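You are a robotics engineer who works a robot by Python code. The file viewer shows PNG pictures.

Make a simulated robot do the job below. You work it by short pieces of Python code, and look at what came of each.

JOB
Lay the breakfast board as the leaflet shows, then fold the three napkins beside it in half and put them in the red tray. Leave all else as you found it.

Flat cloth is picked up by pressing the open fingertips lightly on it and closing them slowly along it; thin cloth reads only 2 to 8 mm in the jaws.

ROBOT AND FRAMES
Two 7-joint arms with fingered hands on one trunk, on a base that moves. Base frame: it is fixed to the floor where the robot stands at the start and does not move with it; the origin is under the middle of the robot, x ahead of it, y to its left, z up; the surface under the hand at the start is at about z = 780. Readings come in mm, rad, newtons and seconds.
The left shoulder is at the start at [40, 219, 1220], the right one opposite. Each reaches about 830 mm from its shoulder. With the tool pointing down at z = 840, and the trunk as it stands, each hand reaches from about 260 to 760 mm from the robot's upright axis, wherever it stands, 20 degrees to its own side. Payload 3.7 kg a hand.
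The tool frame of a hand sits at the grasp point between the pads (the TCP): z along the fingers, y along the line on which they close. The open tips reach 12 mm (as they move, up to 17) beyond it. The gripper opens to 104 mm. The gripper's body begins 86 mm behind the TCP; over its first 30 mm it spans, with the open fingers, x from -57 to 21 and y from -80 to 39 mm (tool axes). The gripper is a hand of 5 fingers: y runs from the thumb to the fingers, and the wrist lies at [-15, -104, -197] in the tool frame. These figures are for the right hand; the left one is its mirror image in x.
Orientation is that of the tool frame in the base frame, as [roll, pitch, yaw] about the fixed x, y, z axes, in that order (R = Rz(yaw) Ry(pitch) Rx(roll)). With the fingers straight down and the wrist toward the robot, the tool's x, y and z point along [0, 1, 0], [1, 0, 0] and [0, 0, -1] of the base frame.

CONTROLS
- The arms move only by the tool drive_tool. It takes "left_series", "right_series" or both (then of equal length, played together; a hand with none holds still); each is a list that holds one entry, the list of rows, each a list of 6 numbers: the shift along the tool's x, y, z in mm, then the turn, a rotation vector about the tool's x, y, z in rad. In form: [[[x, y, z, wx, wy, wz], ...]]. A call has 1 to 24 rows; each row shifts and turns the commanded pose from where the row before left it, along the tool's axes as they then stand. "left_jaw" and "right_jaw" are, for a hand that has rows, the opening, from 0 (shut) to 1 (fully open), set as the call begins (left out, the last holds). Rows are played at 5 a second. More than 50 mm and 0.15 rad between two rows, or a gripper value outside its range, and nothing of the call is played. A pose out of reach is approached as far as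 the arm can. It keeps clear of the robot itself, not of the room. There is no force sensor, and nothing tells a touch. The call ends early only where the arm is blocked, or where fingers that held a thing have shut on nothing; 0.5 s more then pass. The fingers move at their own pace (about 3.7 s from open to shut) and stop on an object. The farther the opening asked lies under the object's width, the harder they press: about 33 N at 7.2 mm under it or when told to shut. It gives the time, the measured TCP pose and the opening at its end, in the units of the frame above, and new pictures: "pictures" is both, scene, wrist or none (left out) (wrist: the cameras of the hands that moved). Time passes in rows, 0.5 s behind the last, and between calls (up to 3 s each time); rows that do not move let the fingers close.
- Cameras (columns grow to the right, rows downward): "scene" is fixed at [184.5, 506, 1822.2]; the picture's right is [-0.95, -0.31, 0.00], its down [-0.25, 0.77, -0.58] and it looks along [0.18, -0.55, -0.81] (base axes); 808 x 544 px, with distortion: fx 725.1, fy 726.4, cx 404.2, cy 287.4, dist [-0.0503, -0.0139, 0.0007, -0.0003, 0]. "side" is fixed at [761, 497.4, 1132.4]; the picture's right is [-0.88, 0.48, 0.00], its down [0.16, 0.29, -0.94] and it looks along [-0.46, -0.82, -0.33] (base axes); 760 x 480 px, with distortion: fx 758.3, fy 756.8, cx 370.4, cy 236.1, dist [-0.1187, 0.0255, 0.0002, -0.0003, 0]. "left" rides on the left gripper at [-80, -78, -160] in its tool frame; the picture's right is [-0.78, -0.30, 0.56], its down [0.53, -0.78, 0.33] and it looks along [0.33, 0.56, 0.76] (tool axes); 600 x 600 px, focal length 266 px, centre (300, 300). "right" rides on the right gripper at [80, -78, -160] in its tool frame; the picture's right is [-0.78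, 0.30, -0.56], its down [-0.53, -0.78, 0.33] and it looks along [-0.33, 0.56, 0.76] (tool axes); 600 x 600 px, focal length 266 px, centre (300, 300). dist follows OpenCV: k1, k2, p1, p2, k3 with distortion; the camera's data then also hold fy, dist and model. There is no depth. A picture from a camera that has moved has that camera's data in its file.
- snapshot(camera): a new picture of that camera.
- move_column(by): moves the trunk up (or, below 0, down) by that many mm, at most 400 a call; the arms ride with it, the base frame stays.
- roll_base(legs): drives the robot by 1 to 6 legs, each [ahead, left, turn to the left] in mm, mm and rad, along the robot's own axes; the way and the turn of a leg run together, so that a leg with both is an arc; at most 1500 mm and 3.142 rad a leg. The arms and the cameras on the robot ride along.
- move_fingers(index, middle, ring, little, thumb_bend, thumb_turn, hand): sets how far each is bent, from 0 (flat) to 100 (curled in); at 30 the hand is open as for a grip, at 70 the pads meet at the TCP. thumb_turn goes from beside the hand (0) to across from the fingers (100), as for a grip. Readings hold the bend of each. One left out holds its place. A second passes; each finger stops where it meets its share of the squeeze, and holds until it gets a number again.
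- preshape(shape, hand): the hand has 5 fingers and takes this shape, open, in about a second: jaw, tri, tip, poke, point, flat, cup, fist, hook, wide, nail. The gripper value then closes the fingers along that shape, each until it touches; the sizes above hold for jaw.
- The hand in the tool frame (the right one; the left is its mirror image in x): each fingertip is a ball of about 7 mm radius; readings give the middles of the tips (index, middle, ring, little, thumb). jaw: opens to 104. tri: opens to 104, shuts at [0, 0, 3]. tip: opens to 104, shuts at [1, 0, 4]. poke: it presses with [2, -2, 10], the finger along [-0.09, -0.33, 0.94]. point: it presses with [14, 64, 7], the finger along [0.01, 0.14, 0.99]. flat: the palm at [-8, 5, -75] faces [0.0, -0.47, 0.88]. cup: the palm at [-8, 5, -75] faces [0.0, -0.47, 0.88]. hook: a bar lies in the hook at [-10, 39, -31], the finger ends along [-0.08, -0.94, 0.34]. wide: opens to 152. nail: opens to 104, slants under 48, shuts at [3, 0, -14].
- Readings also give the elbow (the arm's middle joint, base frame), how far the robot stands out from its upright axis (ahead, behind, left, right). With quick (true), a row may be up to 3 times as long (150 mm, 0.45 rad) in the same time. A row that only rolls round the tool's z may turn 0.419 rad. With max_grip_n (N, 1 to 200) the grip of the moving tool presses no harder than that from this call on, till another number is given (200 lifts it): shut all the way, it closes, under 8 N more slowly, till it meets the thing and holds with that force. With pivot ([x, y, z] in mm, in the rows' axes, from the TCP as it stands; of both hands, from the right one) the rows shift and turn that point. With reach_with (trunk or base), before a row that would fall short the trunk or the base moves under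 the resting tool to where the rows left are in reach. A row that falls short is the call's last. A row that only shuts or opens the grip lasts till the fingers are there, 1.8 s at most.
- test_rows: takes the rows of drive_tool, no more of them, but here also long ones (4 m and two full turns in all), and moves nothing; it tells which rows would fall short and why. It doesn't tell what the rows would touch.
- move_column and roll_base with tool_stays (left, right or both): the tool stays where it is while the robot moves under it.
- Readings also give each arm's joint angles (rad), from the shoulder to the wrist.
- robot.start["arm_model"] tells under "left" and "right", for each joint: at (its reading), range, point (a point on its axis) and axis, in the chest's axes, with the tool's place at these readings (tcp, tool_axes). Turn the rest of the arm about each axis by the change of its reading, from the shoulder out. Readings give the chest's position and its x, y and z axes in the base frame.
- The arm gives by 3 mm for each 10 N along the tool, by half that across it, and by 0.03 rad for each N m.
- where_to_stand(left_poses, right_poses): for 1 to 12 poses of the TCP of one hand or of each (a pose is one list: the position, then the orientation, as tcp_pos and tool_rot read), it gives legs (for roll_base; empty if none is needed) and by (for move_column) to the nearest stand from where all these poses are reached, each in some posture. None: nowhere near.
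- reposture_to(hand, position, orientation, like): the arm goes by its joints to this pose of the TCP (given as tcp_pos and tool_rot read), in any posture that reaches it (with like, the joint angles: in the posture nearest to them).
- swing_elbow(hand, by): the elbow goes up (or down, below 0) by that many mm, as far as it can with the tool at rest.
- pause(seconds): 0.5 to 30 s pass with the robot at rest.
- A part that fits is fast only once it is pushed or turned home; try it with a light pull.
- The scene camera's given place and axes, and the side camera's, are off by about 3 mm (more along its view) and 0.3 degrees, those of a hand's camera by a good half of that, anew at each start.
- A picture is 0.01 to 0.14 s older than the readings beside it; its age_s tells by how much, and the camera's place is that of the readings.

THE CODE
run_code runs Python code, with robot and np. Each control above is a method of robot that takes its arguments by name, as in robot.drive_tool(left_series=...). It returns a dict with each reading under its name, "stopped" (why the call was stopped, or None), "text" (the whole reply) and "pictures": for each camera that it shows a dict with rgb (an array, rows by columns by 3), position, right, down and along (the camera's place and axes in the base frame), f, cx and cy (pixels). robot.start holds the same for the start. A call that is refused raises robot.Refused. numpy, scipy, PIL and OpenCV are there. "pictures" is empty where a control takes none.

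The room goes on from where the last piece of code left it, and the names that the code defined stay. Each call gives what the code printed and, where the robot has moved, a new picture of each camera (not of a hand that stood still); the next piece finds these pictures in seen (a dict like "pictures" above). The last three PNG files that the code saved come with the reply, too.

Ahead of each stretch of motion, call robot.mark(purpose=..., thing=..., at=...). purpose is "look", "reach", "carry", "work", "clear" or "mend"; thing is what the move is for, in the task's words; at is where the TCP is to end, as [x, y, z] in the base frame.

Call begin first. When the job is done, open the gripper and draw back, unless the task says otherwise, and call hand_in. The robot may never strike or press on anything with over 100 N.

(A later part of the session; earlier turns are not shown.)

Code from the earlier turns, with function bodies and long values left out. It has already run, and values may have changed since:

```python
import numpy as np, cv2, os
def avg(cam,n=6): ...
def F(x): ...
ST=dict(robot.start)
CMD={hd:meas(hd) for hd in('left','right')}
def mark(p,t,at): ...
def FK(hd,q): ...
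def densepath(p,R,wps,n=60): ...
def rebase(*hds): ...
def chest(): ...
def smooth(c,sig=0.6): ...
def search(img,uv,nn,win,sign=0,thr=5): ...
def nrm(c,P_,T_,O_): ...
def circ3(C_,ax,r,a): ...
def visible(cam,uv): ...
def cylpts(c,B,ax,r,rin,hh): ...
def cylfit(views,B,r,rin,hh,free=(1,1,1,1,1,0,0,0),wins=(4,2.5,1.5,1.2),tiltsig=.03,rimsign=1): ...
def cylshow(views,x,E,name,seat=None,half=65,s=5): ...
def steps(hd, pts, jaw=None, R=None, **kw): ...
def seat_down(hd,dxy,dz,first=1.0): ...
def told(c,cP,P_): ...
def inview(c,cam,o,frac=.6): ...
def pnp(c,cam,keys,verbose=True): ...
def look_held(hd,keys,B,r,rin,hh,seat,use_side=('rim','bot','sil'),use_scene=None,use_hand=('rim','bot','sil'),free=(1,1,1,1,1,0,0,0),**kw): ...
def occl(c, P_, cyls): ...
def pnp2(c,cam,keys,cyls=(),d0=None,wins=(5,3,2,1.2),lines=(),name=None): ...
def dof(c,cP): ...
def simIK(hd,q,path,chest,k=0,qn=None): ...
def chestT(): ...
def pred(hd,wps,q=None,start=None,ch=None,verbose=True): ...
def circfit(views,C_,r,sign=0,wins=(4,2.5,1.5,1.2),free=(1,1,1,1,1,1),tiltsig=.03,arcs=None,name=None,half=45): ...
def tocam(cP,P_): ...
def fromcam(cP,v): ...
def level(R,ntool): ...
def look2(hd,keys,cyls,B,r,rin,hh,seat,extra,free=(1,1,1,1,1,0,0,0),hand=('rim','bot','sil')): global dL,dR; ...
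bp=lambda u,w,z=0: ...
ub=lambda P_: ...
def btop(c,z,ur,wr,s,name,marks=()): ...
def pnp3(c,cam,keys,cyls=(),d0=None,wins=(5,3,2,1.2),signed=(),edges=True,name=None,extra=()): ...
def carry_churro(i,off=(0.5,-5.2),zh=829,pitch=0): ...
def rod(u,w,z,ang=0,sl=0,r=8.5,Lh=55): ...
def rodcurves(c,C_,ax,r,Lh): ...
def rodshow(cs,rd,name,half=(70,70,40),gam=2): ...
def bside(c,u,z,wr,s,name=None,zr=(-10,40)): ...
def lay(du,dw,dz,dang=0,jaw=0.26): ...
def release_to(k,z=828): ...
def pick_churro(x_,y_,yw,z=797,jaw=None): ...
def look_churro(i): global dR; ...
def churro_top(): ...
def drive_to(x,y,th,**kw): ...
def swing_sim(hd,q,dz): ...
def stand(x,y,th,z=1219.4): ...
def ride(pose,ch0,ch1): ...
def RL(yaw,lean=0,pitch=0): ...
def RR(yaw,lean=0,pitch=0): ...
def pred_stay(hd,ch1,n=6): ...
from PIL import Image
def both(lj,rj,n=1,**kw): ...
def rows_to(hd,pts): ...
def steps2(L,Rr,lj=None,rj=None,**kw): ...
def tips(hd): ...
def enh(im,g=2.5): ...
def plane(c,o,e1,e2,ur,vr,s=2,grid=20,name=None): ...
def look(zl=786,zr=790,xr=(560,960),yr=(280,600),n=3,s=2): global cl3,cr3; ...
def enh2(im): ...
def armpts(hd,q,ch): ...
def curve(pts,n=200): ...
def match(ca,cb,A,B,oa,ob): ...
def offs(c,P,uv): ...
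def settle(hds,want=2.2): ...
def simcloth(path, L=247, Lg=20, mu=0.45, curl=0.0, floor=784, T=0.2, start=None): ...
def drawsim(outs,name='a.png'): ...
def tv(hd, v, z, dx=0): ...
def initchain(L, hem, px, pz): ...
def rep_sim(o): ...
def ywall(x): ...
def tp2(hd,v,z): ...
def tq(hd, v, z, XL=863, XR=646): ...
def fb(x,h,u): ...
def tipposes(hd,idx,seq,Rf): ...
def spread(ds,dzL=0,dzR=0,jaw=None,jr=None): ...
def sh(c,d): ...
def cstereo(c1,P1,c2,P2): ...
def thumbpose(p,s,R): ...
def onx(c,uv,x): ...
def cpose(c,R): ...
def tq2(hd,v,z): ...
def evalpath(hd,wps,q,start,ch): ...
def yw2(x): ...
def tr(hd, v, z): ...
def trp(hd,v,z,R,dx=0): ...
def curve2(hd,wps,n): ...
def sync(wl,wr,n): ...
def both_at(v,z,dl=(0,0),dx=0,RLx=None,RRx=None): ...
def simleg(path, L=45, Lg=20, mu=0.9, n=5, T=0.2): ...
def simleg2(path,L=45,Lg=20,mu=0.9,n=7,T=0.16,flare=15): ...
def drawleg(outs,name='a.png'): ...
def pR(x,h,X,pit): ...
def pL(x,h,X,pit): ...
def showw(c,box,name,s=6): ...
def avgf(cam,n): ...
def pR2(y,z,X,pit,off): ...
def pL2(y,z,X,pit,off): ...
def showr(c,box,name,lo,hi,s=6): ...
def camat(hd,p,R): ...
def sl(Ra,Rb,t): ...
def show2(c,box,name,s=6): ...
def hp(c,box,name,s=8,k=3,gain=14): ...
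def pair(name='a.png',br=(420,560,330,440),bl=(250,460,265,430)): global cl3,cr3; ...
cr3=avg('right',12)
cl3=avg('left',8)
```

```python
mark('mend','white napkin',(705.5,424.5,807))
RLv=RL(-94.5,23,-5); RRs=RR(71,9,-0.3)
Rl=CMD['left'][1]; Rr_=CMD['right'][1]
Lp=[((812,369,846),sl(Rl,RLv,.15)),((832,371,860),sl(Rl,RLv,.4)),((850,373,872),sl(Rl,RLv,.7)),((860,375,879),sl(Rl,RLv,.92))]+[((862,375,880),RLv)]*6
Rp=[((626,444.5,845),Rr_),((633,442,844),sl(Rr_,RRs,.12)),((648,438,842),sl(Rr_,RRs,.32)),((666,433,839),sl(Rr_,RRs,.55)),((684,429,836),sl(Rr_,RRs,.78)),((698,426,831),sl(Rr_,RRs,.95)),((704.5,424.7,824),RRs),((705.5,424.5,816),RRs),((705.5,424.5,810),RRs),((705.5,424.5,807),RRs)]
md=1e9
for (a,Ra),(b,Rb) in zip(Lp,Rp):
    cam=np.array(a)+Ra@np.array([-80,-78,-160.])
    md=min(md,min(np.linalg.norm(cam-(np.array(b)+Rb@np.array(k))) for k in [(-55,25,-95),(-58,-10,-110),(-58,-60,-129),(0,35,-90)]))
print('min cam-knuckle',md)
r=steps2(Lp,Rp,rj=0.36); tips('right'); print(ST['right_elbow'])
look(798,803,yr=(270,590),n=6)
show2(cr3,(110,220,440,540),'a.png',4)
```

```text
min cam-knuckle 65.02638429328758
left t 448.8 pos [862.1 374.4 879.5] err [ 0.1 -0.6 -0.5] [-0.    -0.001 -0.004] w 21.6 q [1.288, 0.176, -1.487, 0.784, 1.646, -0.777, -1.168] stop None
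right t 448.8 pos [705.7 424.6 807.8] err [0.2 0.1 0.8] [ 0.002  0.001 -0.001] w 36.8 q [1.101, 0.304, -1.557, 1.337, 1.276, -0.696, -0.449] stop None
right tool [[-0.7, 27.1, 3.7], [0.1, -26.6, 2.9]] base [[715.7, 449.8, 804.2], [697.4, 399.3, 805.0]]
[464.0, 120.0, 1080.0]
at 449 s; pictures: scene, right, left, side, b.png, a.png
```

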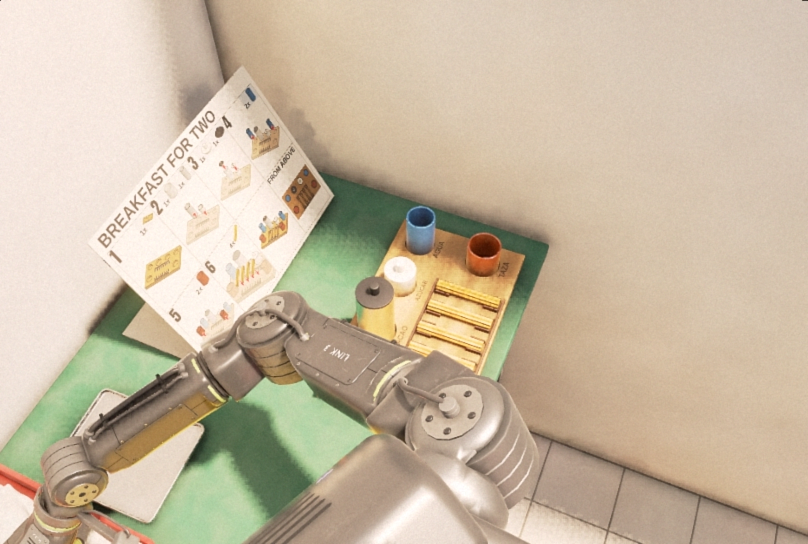

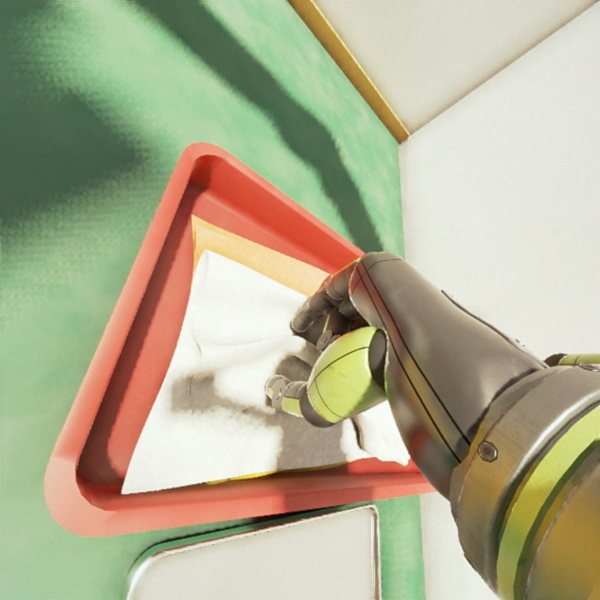

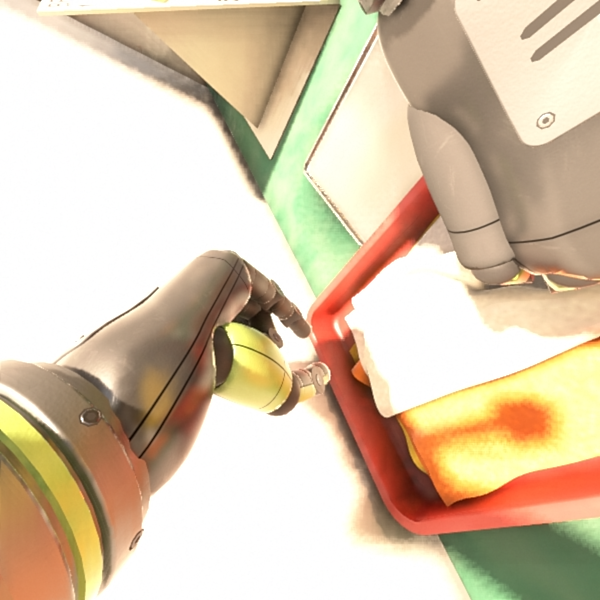

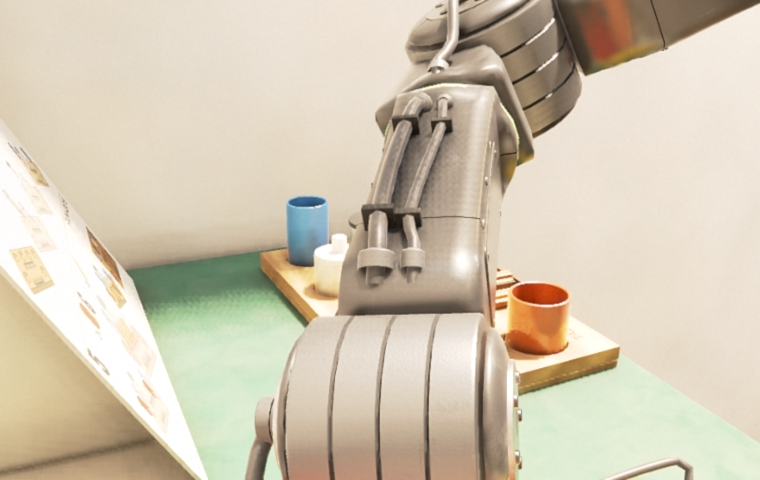

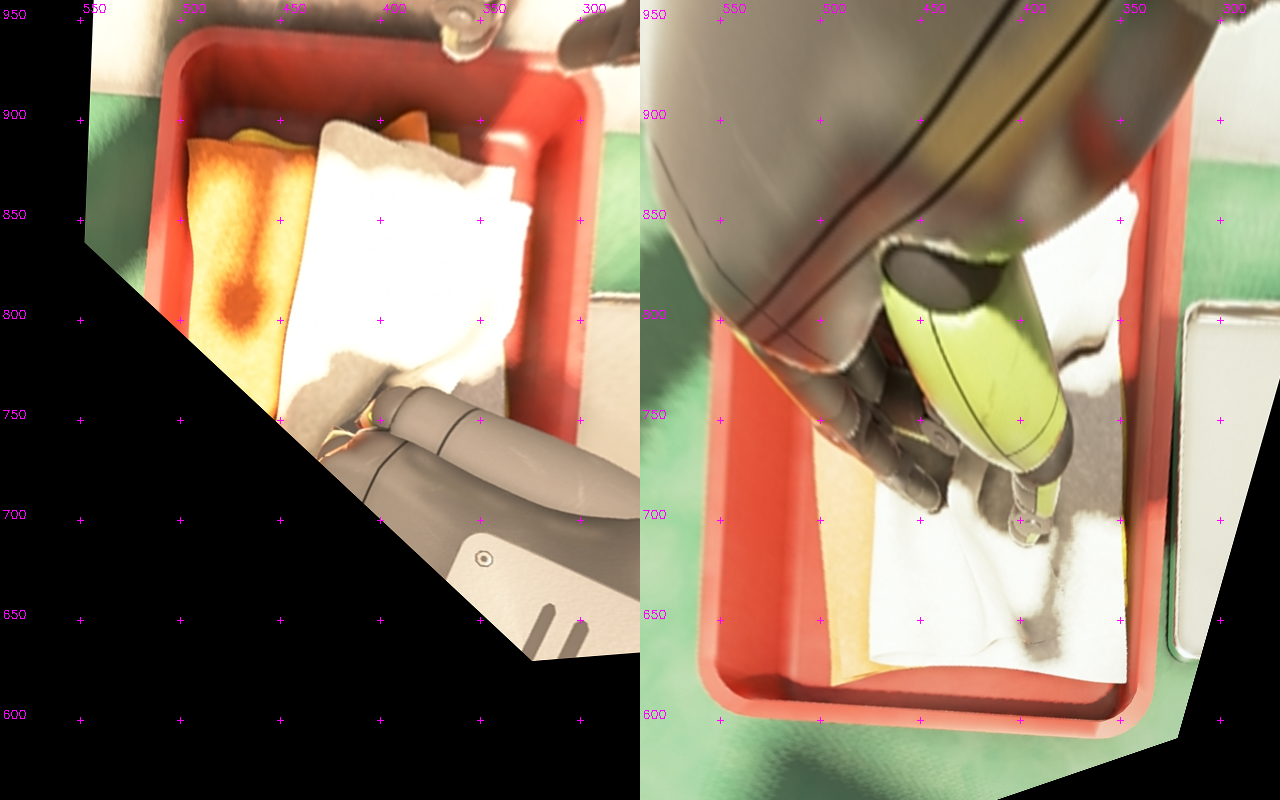

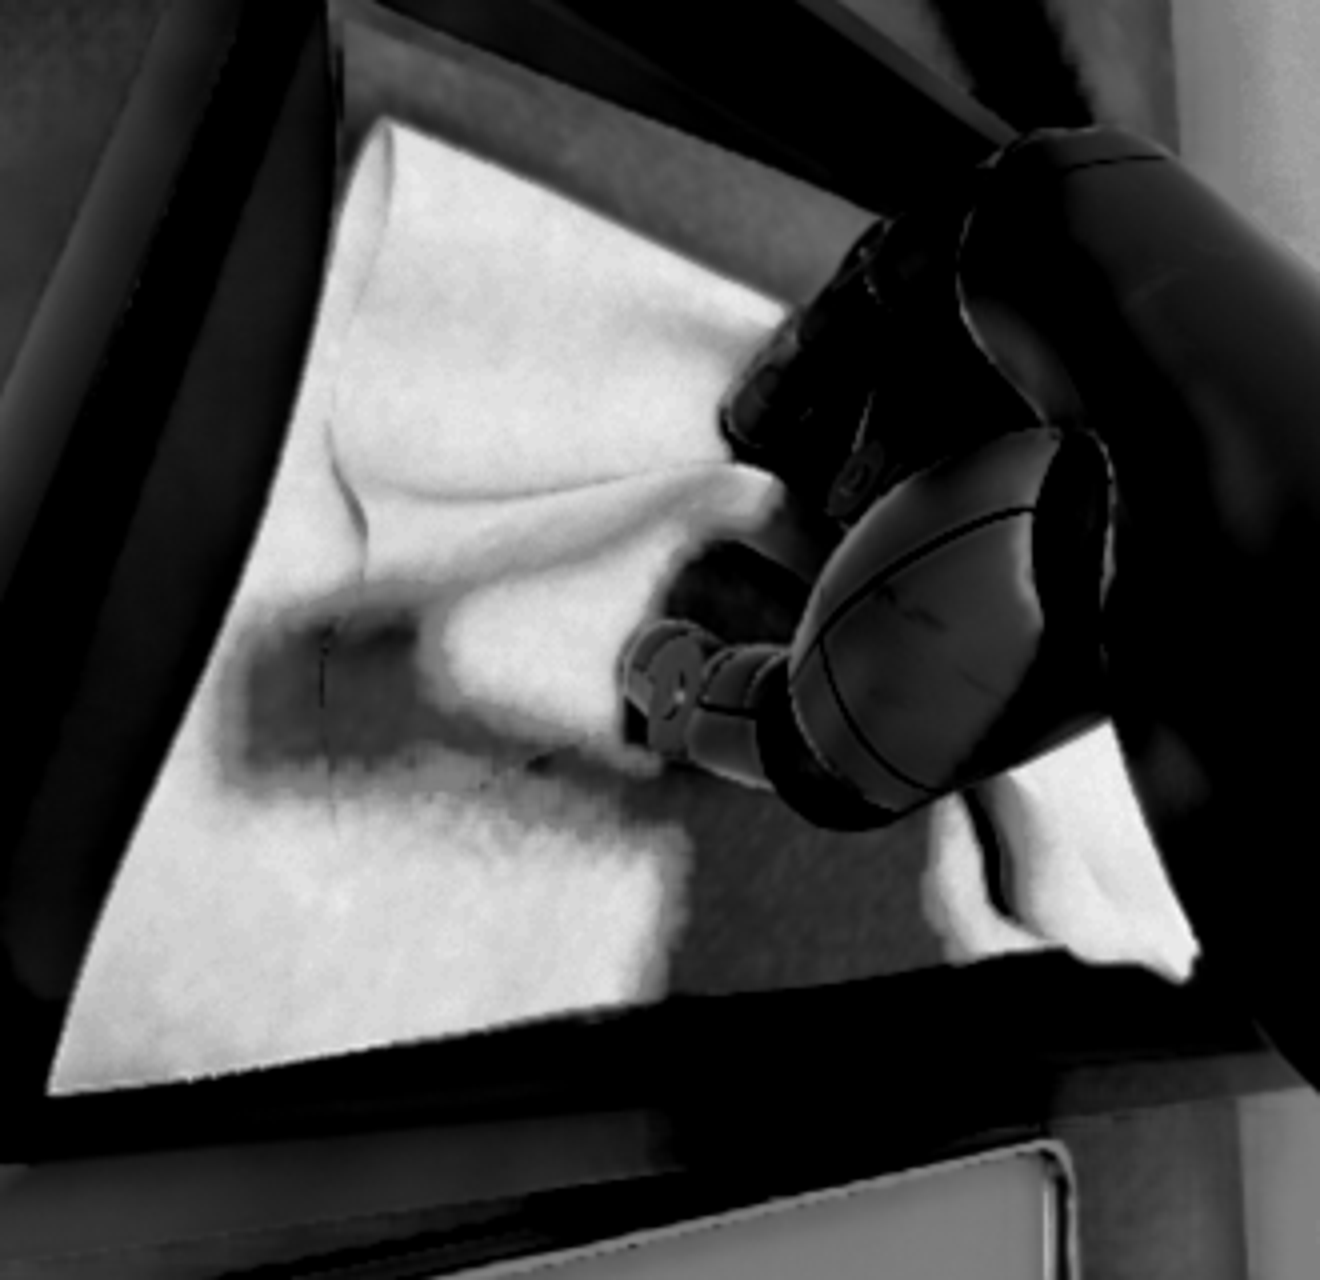

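```python
mark('mend','white napkin',(706,426,803))
r=steps2([(706,426,804.5),(706,426,803.2),(706,426,803.2)],None if False else None) if False else steps2(None,[(706,426,804.5),(706,426,803.2),(706,426,803.2)]); tips('right')
r=steps2(None,[(706,426,803.2-0.04*k) for k in range(1,11)],rj=0.72); tips('right')
look(798,803,yr=(270,590),n=6)
show2(cr3,(110,220,440,540),'a.png',4)
```

```text
right t 449.7 pos [706.  425.8 804.6] err [ 0.  -0.2  1.4] [ 0.002  0.001 -0.001] w 37.1 q [1.096, 0.297, -1.559, 1.325, 1.274, -0.693, -0.454] stop None
right tool [[-0.2, 25.6, 4.3], [0.1, -26.6, 2.9]] base [[715.2, 449.7, 800.3], [697.7, 400.5, 801.8]]
right t 452.6 pos [705.9 426.  804.4] err [-0.1  0.   1.6] [ 0.002  0.001 -0.001] w 45.5 q [1.094, 0.297, -1.557, 1.325, 1.276, -0.691, -0.456] stop None
right tool [[-0.6, 29.6, 4.8], [1.5, -29.8, 4.2]] base [[716.8, 453.5, 799.6], [695.4, 398.1, 800.1]]
at 453 s; pictures: scene, right, side, b.png, a.png
```

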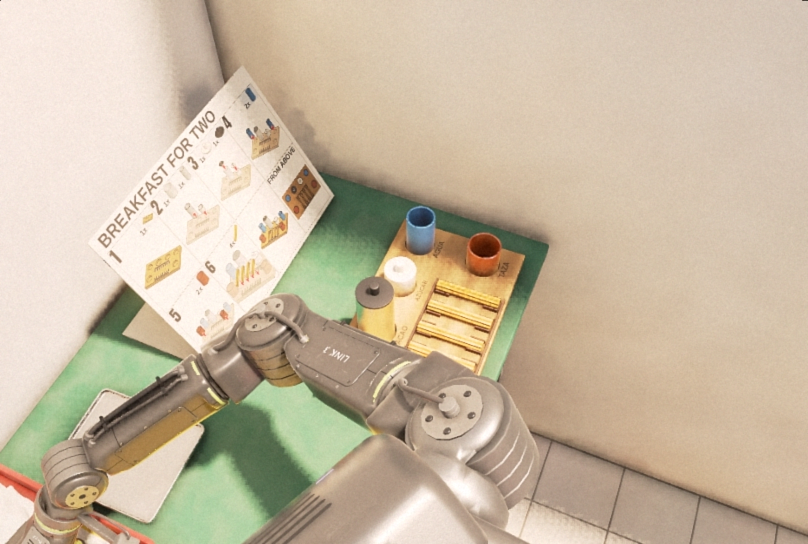

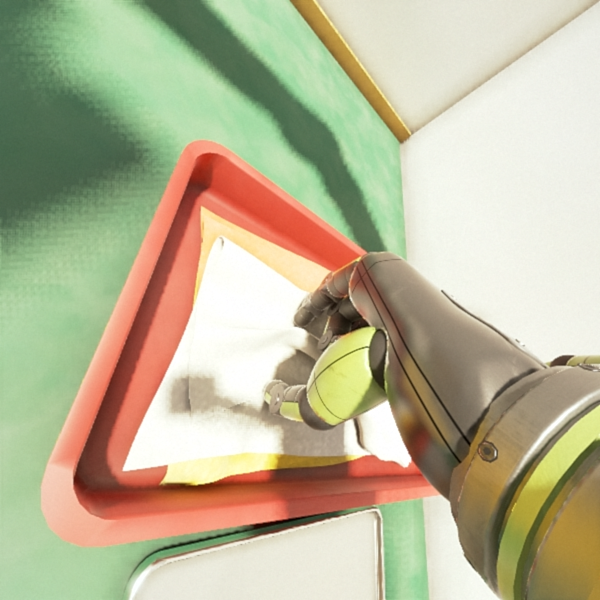

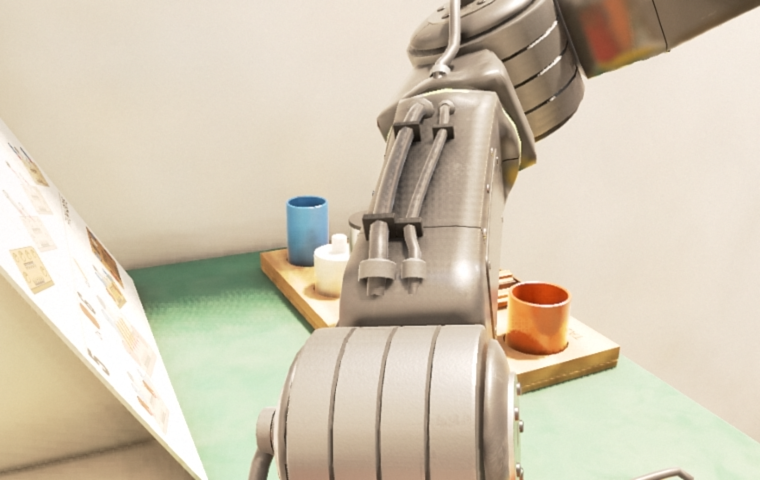

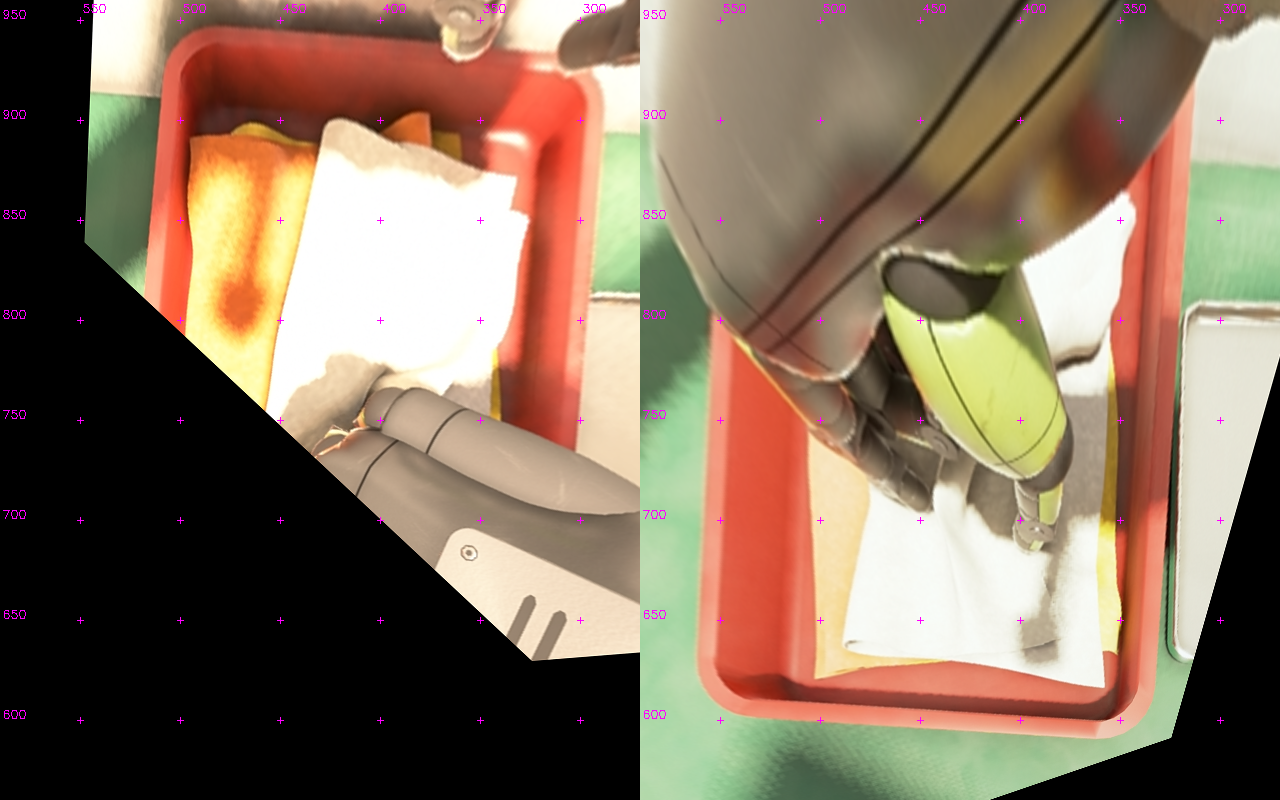

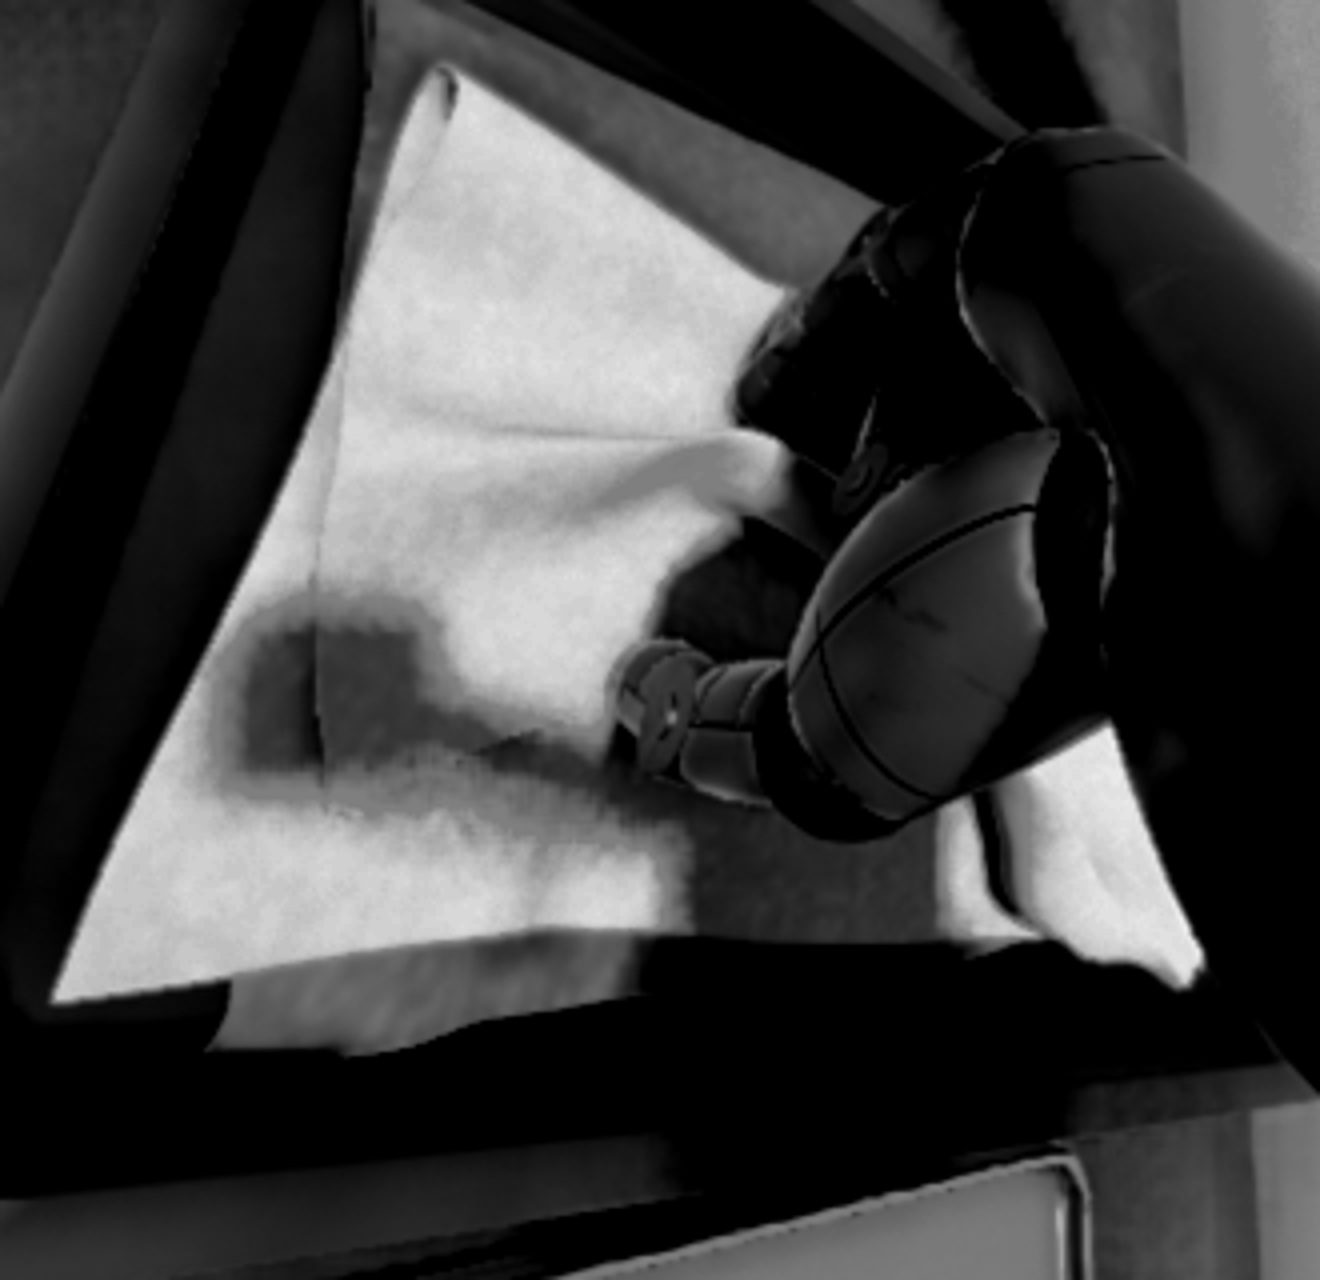

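```python
c_old=cr3
cr3=avg('right',6)
print(np.abs(cr3['rgb'].astype(float)-c_old['rgb'])[280:440,240:380].mean())
Image.fromarray(cr3['rgb'][200:500,110:430]).resize((1280,1200),Image.BICUBIC).save('a.png')
```

```text
4.220044642857143
at 453 s; pictures: a.png
```

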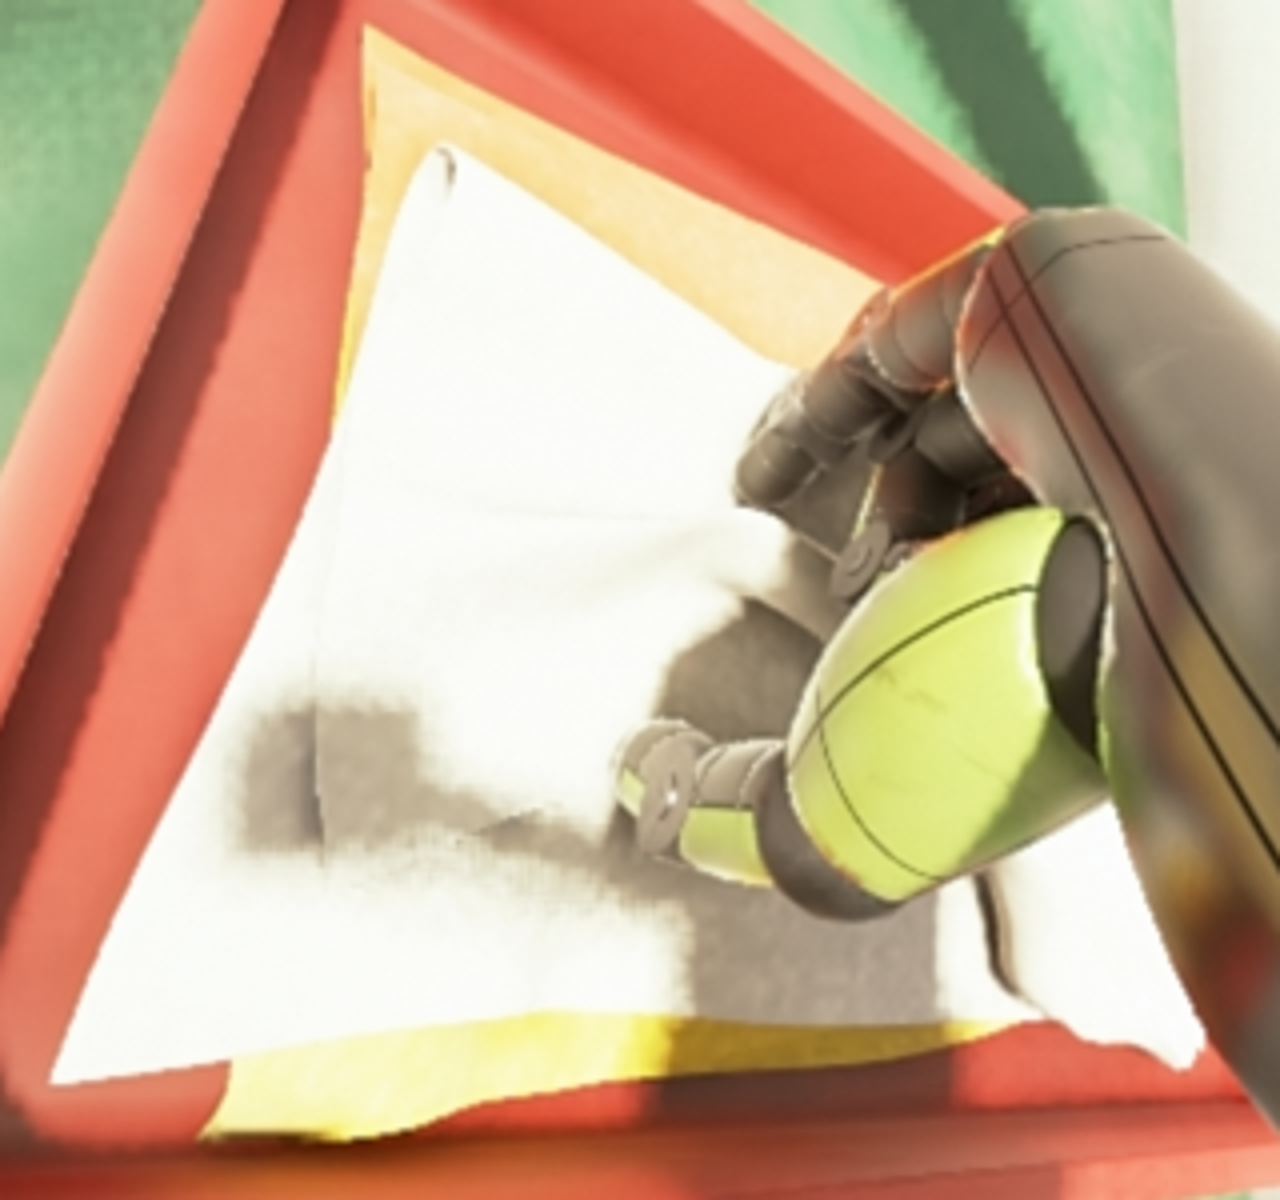

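```python
z0=CMD['right'][0][2]
r=steps2(None,[(706,426,z0+d) for d in (0.1,0.2,0.3,0.4,0.5,0.5,0.5)],rj=0.88); tips('right')
look(798,803,yr=(270,590),n=4)
show2(cr3,(110,200,440,520),'a.png',4)
```

```text
right t 455.1 pos [705.9 425.1 804.4] err [-0.1 -0.9  1.1] [ 0.004  0.001 -0.   ] w 88.1 q [1.094, 0.297, -1.557, 1.325, 1.278, -0.691, -0.457] stop None
right tool [[0.0, 50.4, 5.5], [-0.1, -47.5, 2.8]] base [[723.1, 472.5, 798.9], [690.9, 380.0, 801.7]]
at 455 s; pictures: scene, right, side, b.png, a.png
```

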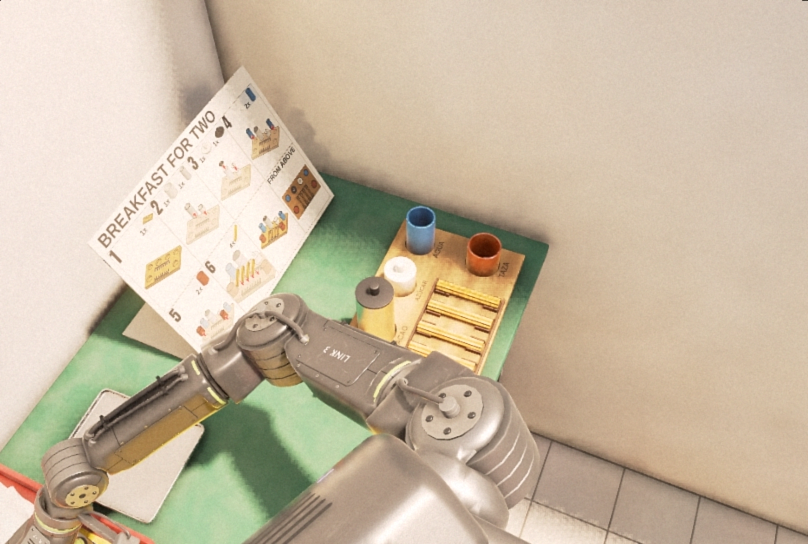

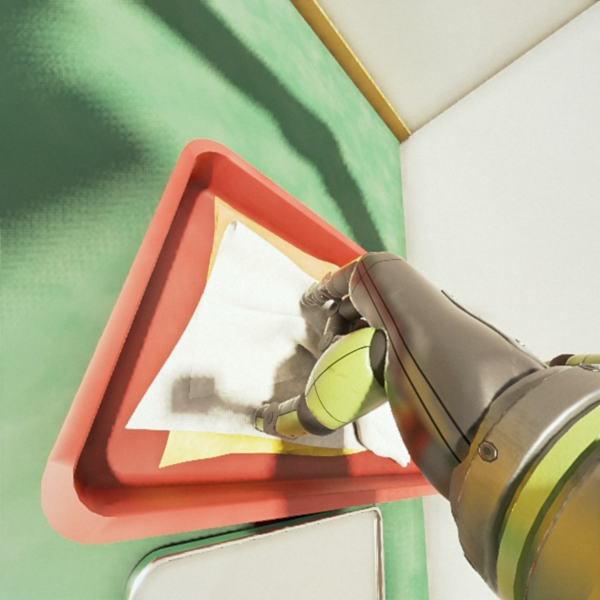

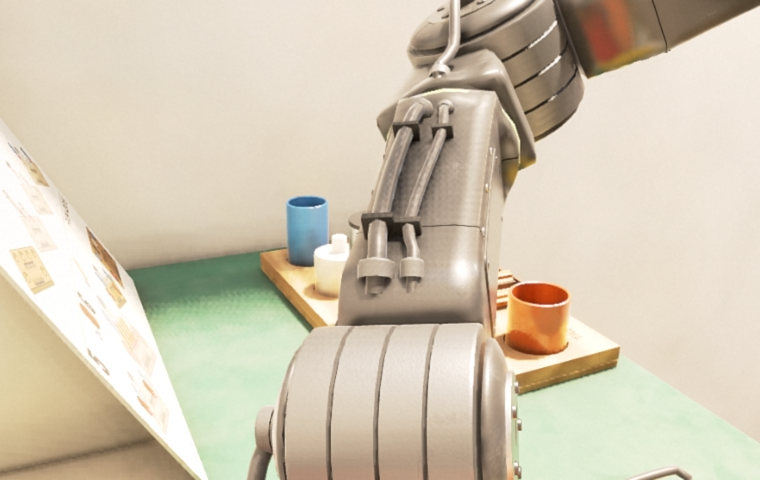

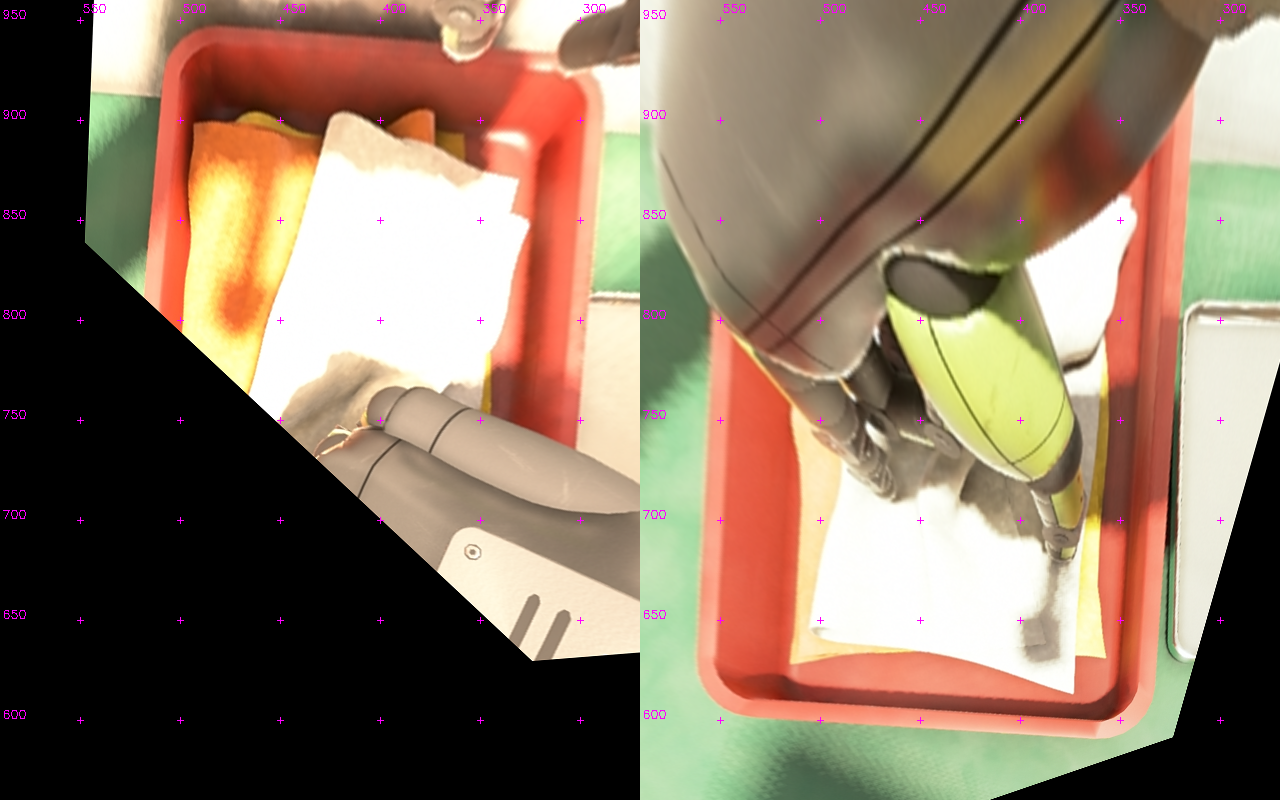

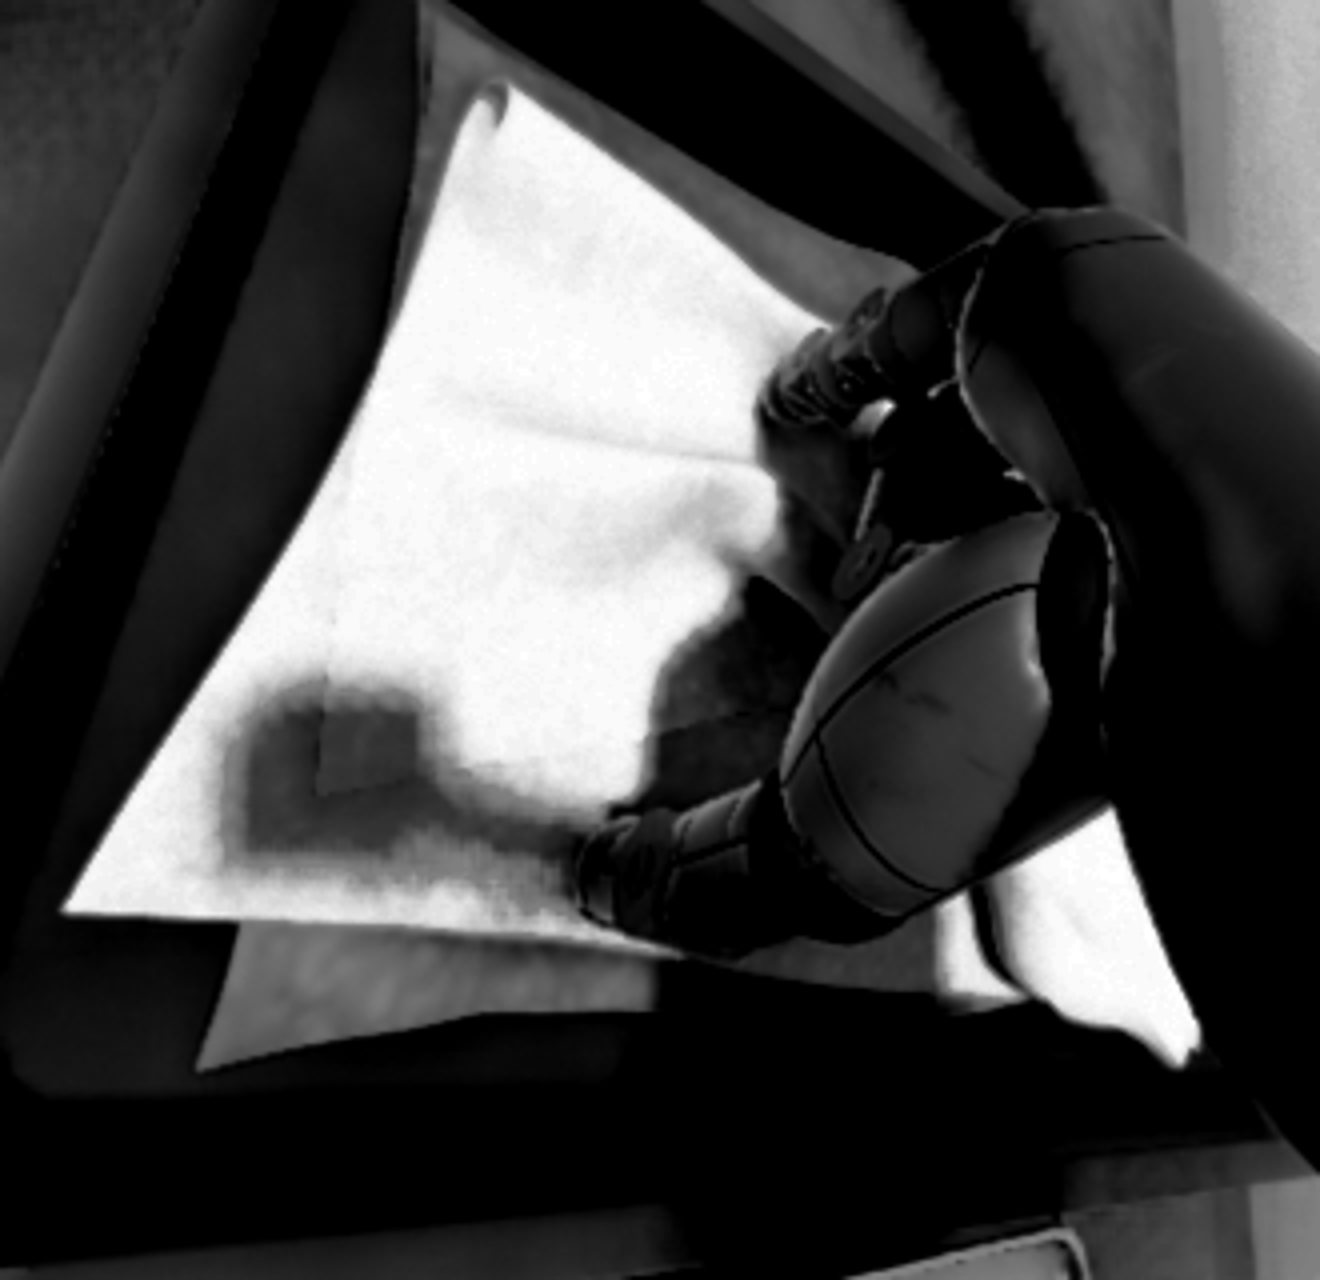

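```python
mark('mend','white napkin',(795,365,838))
Rr_=CMD['right'][1]; Rl=CMD['left'][1]; RRv=RR(82,14,17); RLp=RL(-108,10,3.5)
r=steps2(None,[(705.5,426,810),(703,426,821)])
Rp=[((692,428,831),sl(Rr_,RRv,.15)),((672,432,839),sl(Rr_,RRv,.4)),((650,437,844),sl(Rr_,RRv,.65)),((630,441,847),sl(Rr_,RRv,.88)),((620,443,848),RRv)]+[((618,443,848),RRv)]*5
Lp=[((862,375,880),Rl)]*2+[((859,374.5,879),sl(Rl,RLp,.05)),((850,373,874),sl(Rl,RLp,.2)),((836,371,867),sl(Rl,RLp,.4)),((822,369,858),sl(Rl,RLp,.6)),((809,367,850),sl(Rl,RLp,.8)),((800,366,843),sl(Rl,RLp,.93)),((796,365,839),RLp),((795,365,838),RLp)]
md=1e9
for (a,Ra),(b,Rb) in zip(Lp,Rp):
    cam=np.array(a)+Ra@np.array([-80,-78,-160.])
    md=min(md,min(np.linalg.norm(cam-(np.array(b)+Rb@np.array(k))) for k in [(-55,25,-95),(-58,-10,-110),(-58,-60,-129),(0,35,-90)]))
print('min cam-knuckle',md)
if md>50:
    r=steps2(Lp,Rp,rj=0.3); tips('left'); print(ST['right_elbow'],ST['left_elbow'])
look(798,803,yr=(270,590),n=6)
show2(cr3,(200,320,480,580),'a.png',5)
show2(cl3,(230,90,600,560),'c.png',3)
```

```text
right t 456.0 pos [702.8 425.8 821.9] err [-0.2 -0.2  0.9] [ 0.002  0.001 -0.001] w 94.8 q [1.119, 0.318, -1.548, 1.382, 1.258, -0.723, -0.41] stop None
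min cam-knuckle 63.98591553489403
left t 458.4 pos [795.1 364.3 837.7] err [ 0.1 -0.7 -0.3] [ 0.002  0.003 -0.   ] w 21.6 q [1.168, 0.106, -1.311, 0.59, 1.881, -1.056, -1.562] stop None
right t 458.4 pos [618.1 441.9 849.1] err [ 0.1 -1.1  1.1] [-0.002 -0.001 -0.005] w 30.4 q [0.981, 0.572, -1.534, 1.775, 1.246, -0.443, -0.557] stop None
left tool [[0.1, 17.9, 4.0], [0.0, -17.6, 2.6]] base [[790.2, 346.8, 834.9], [800.9, 380.7, 834.1]]
[407.8, 48.9, 1067.0] [571.0, 637.0, 1101.1]
at 458 s; pictures: scene, right, left, side, b.png, a.png, c.png
```

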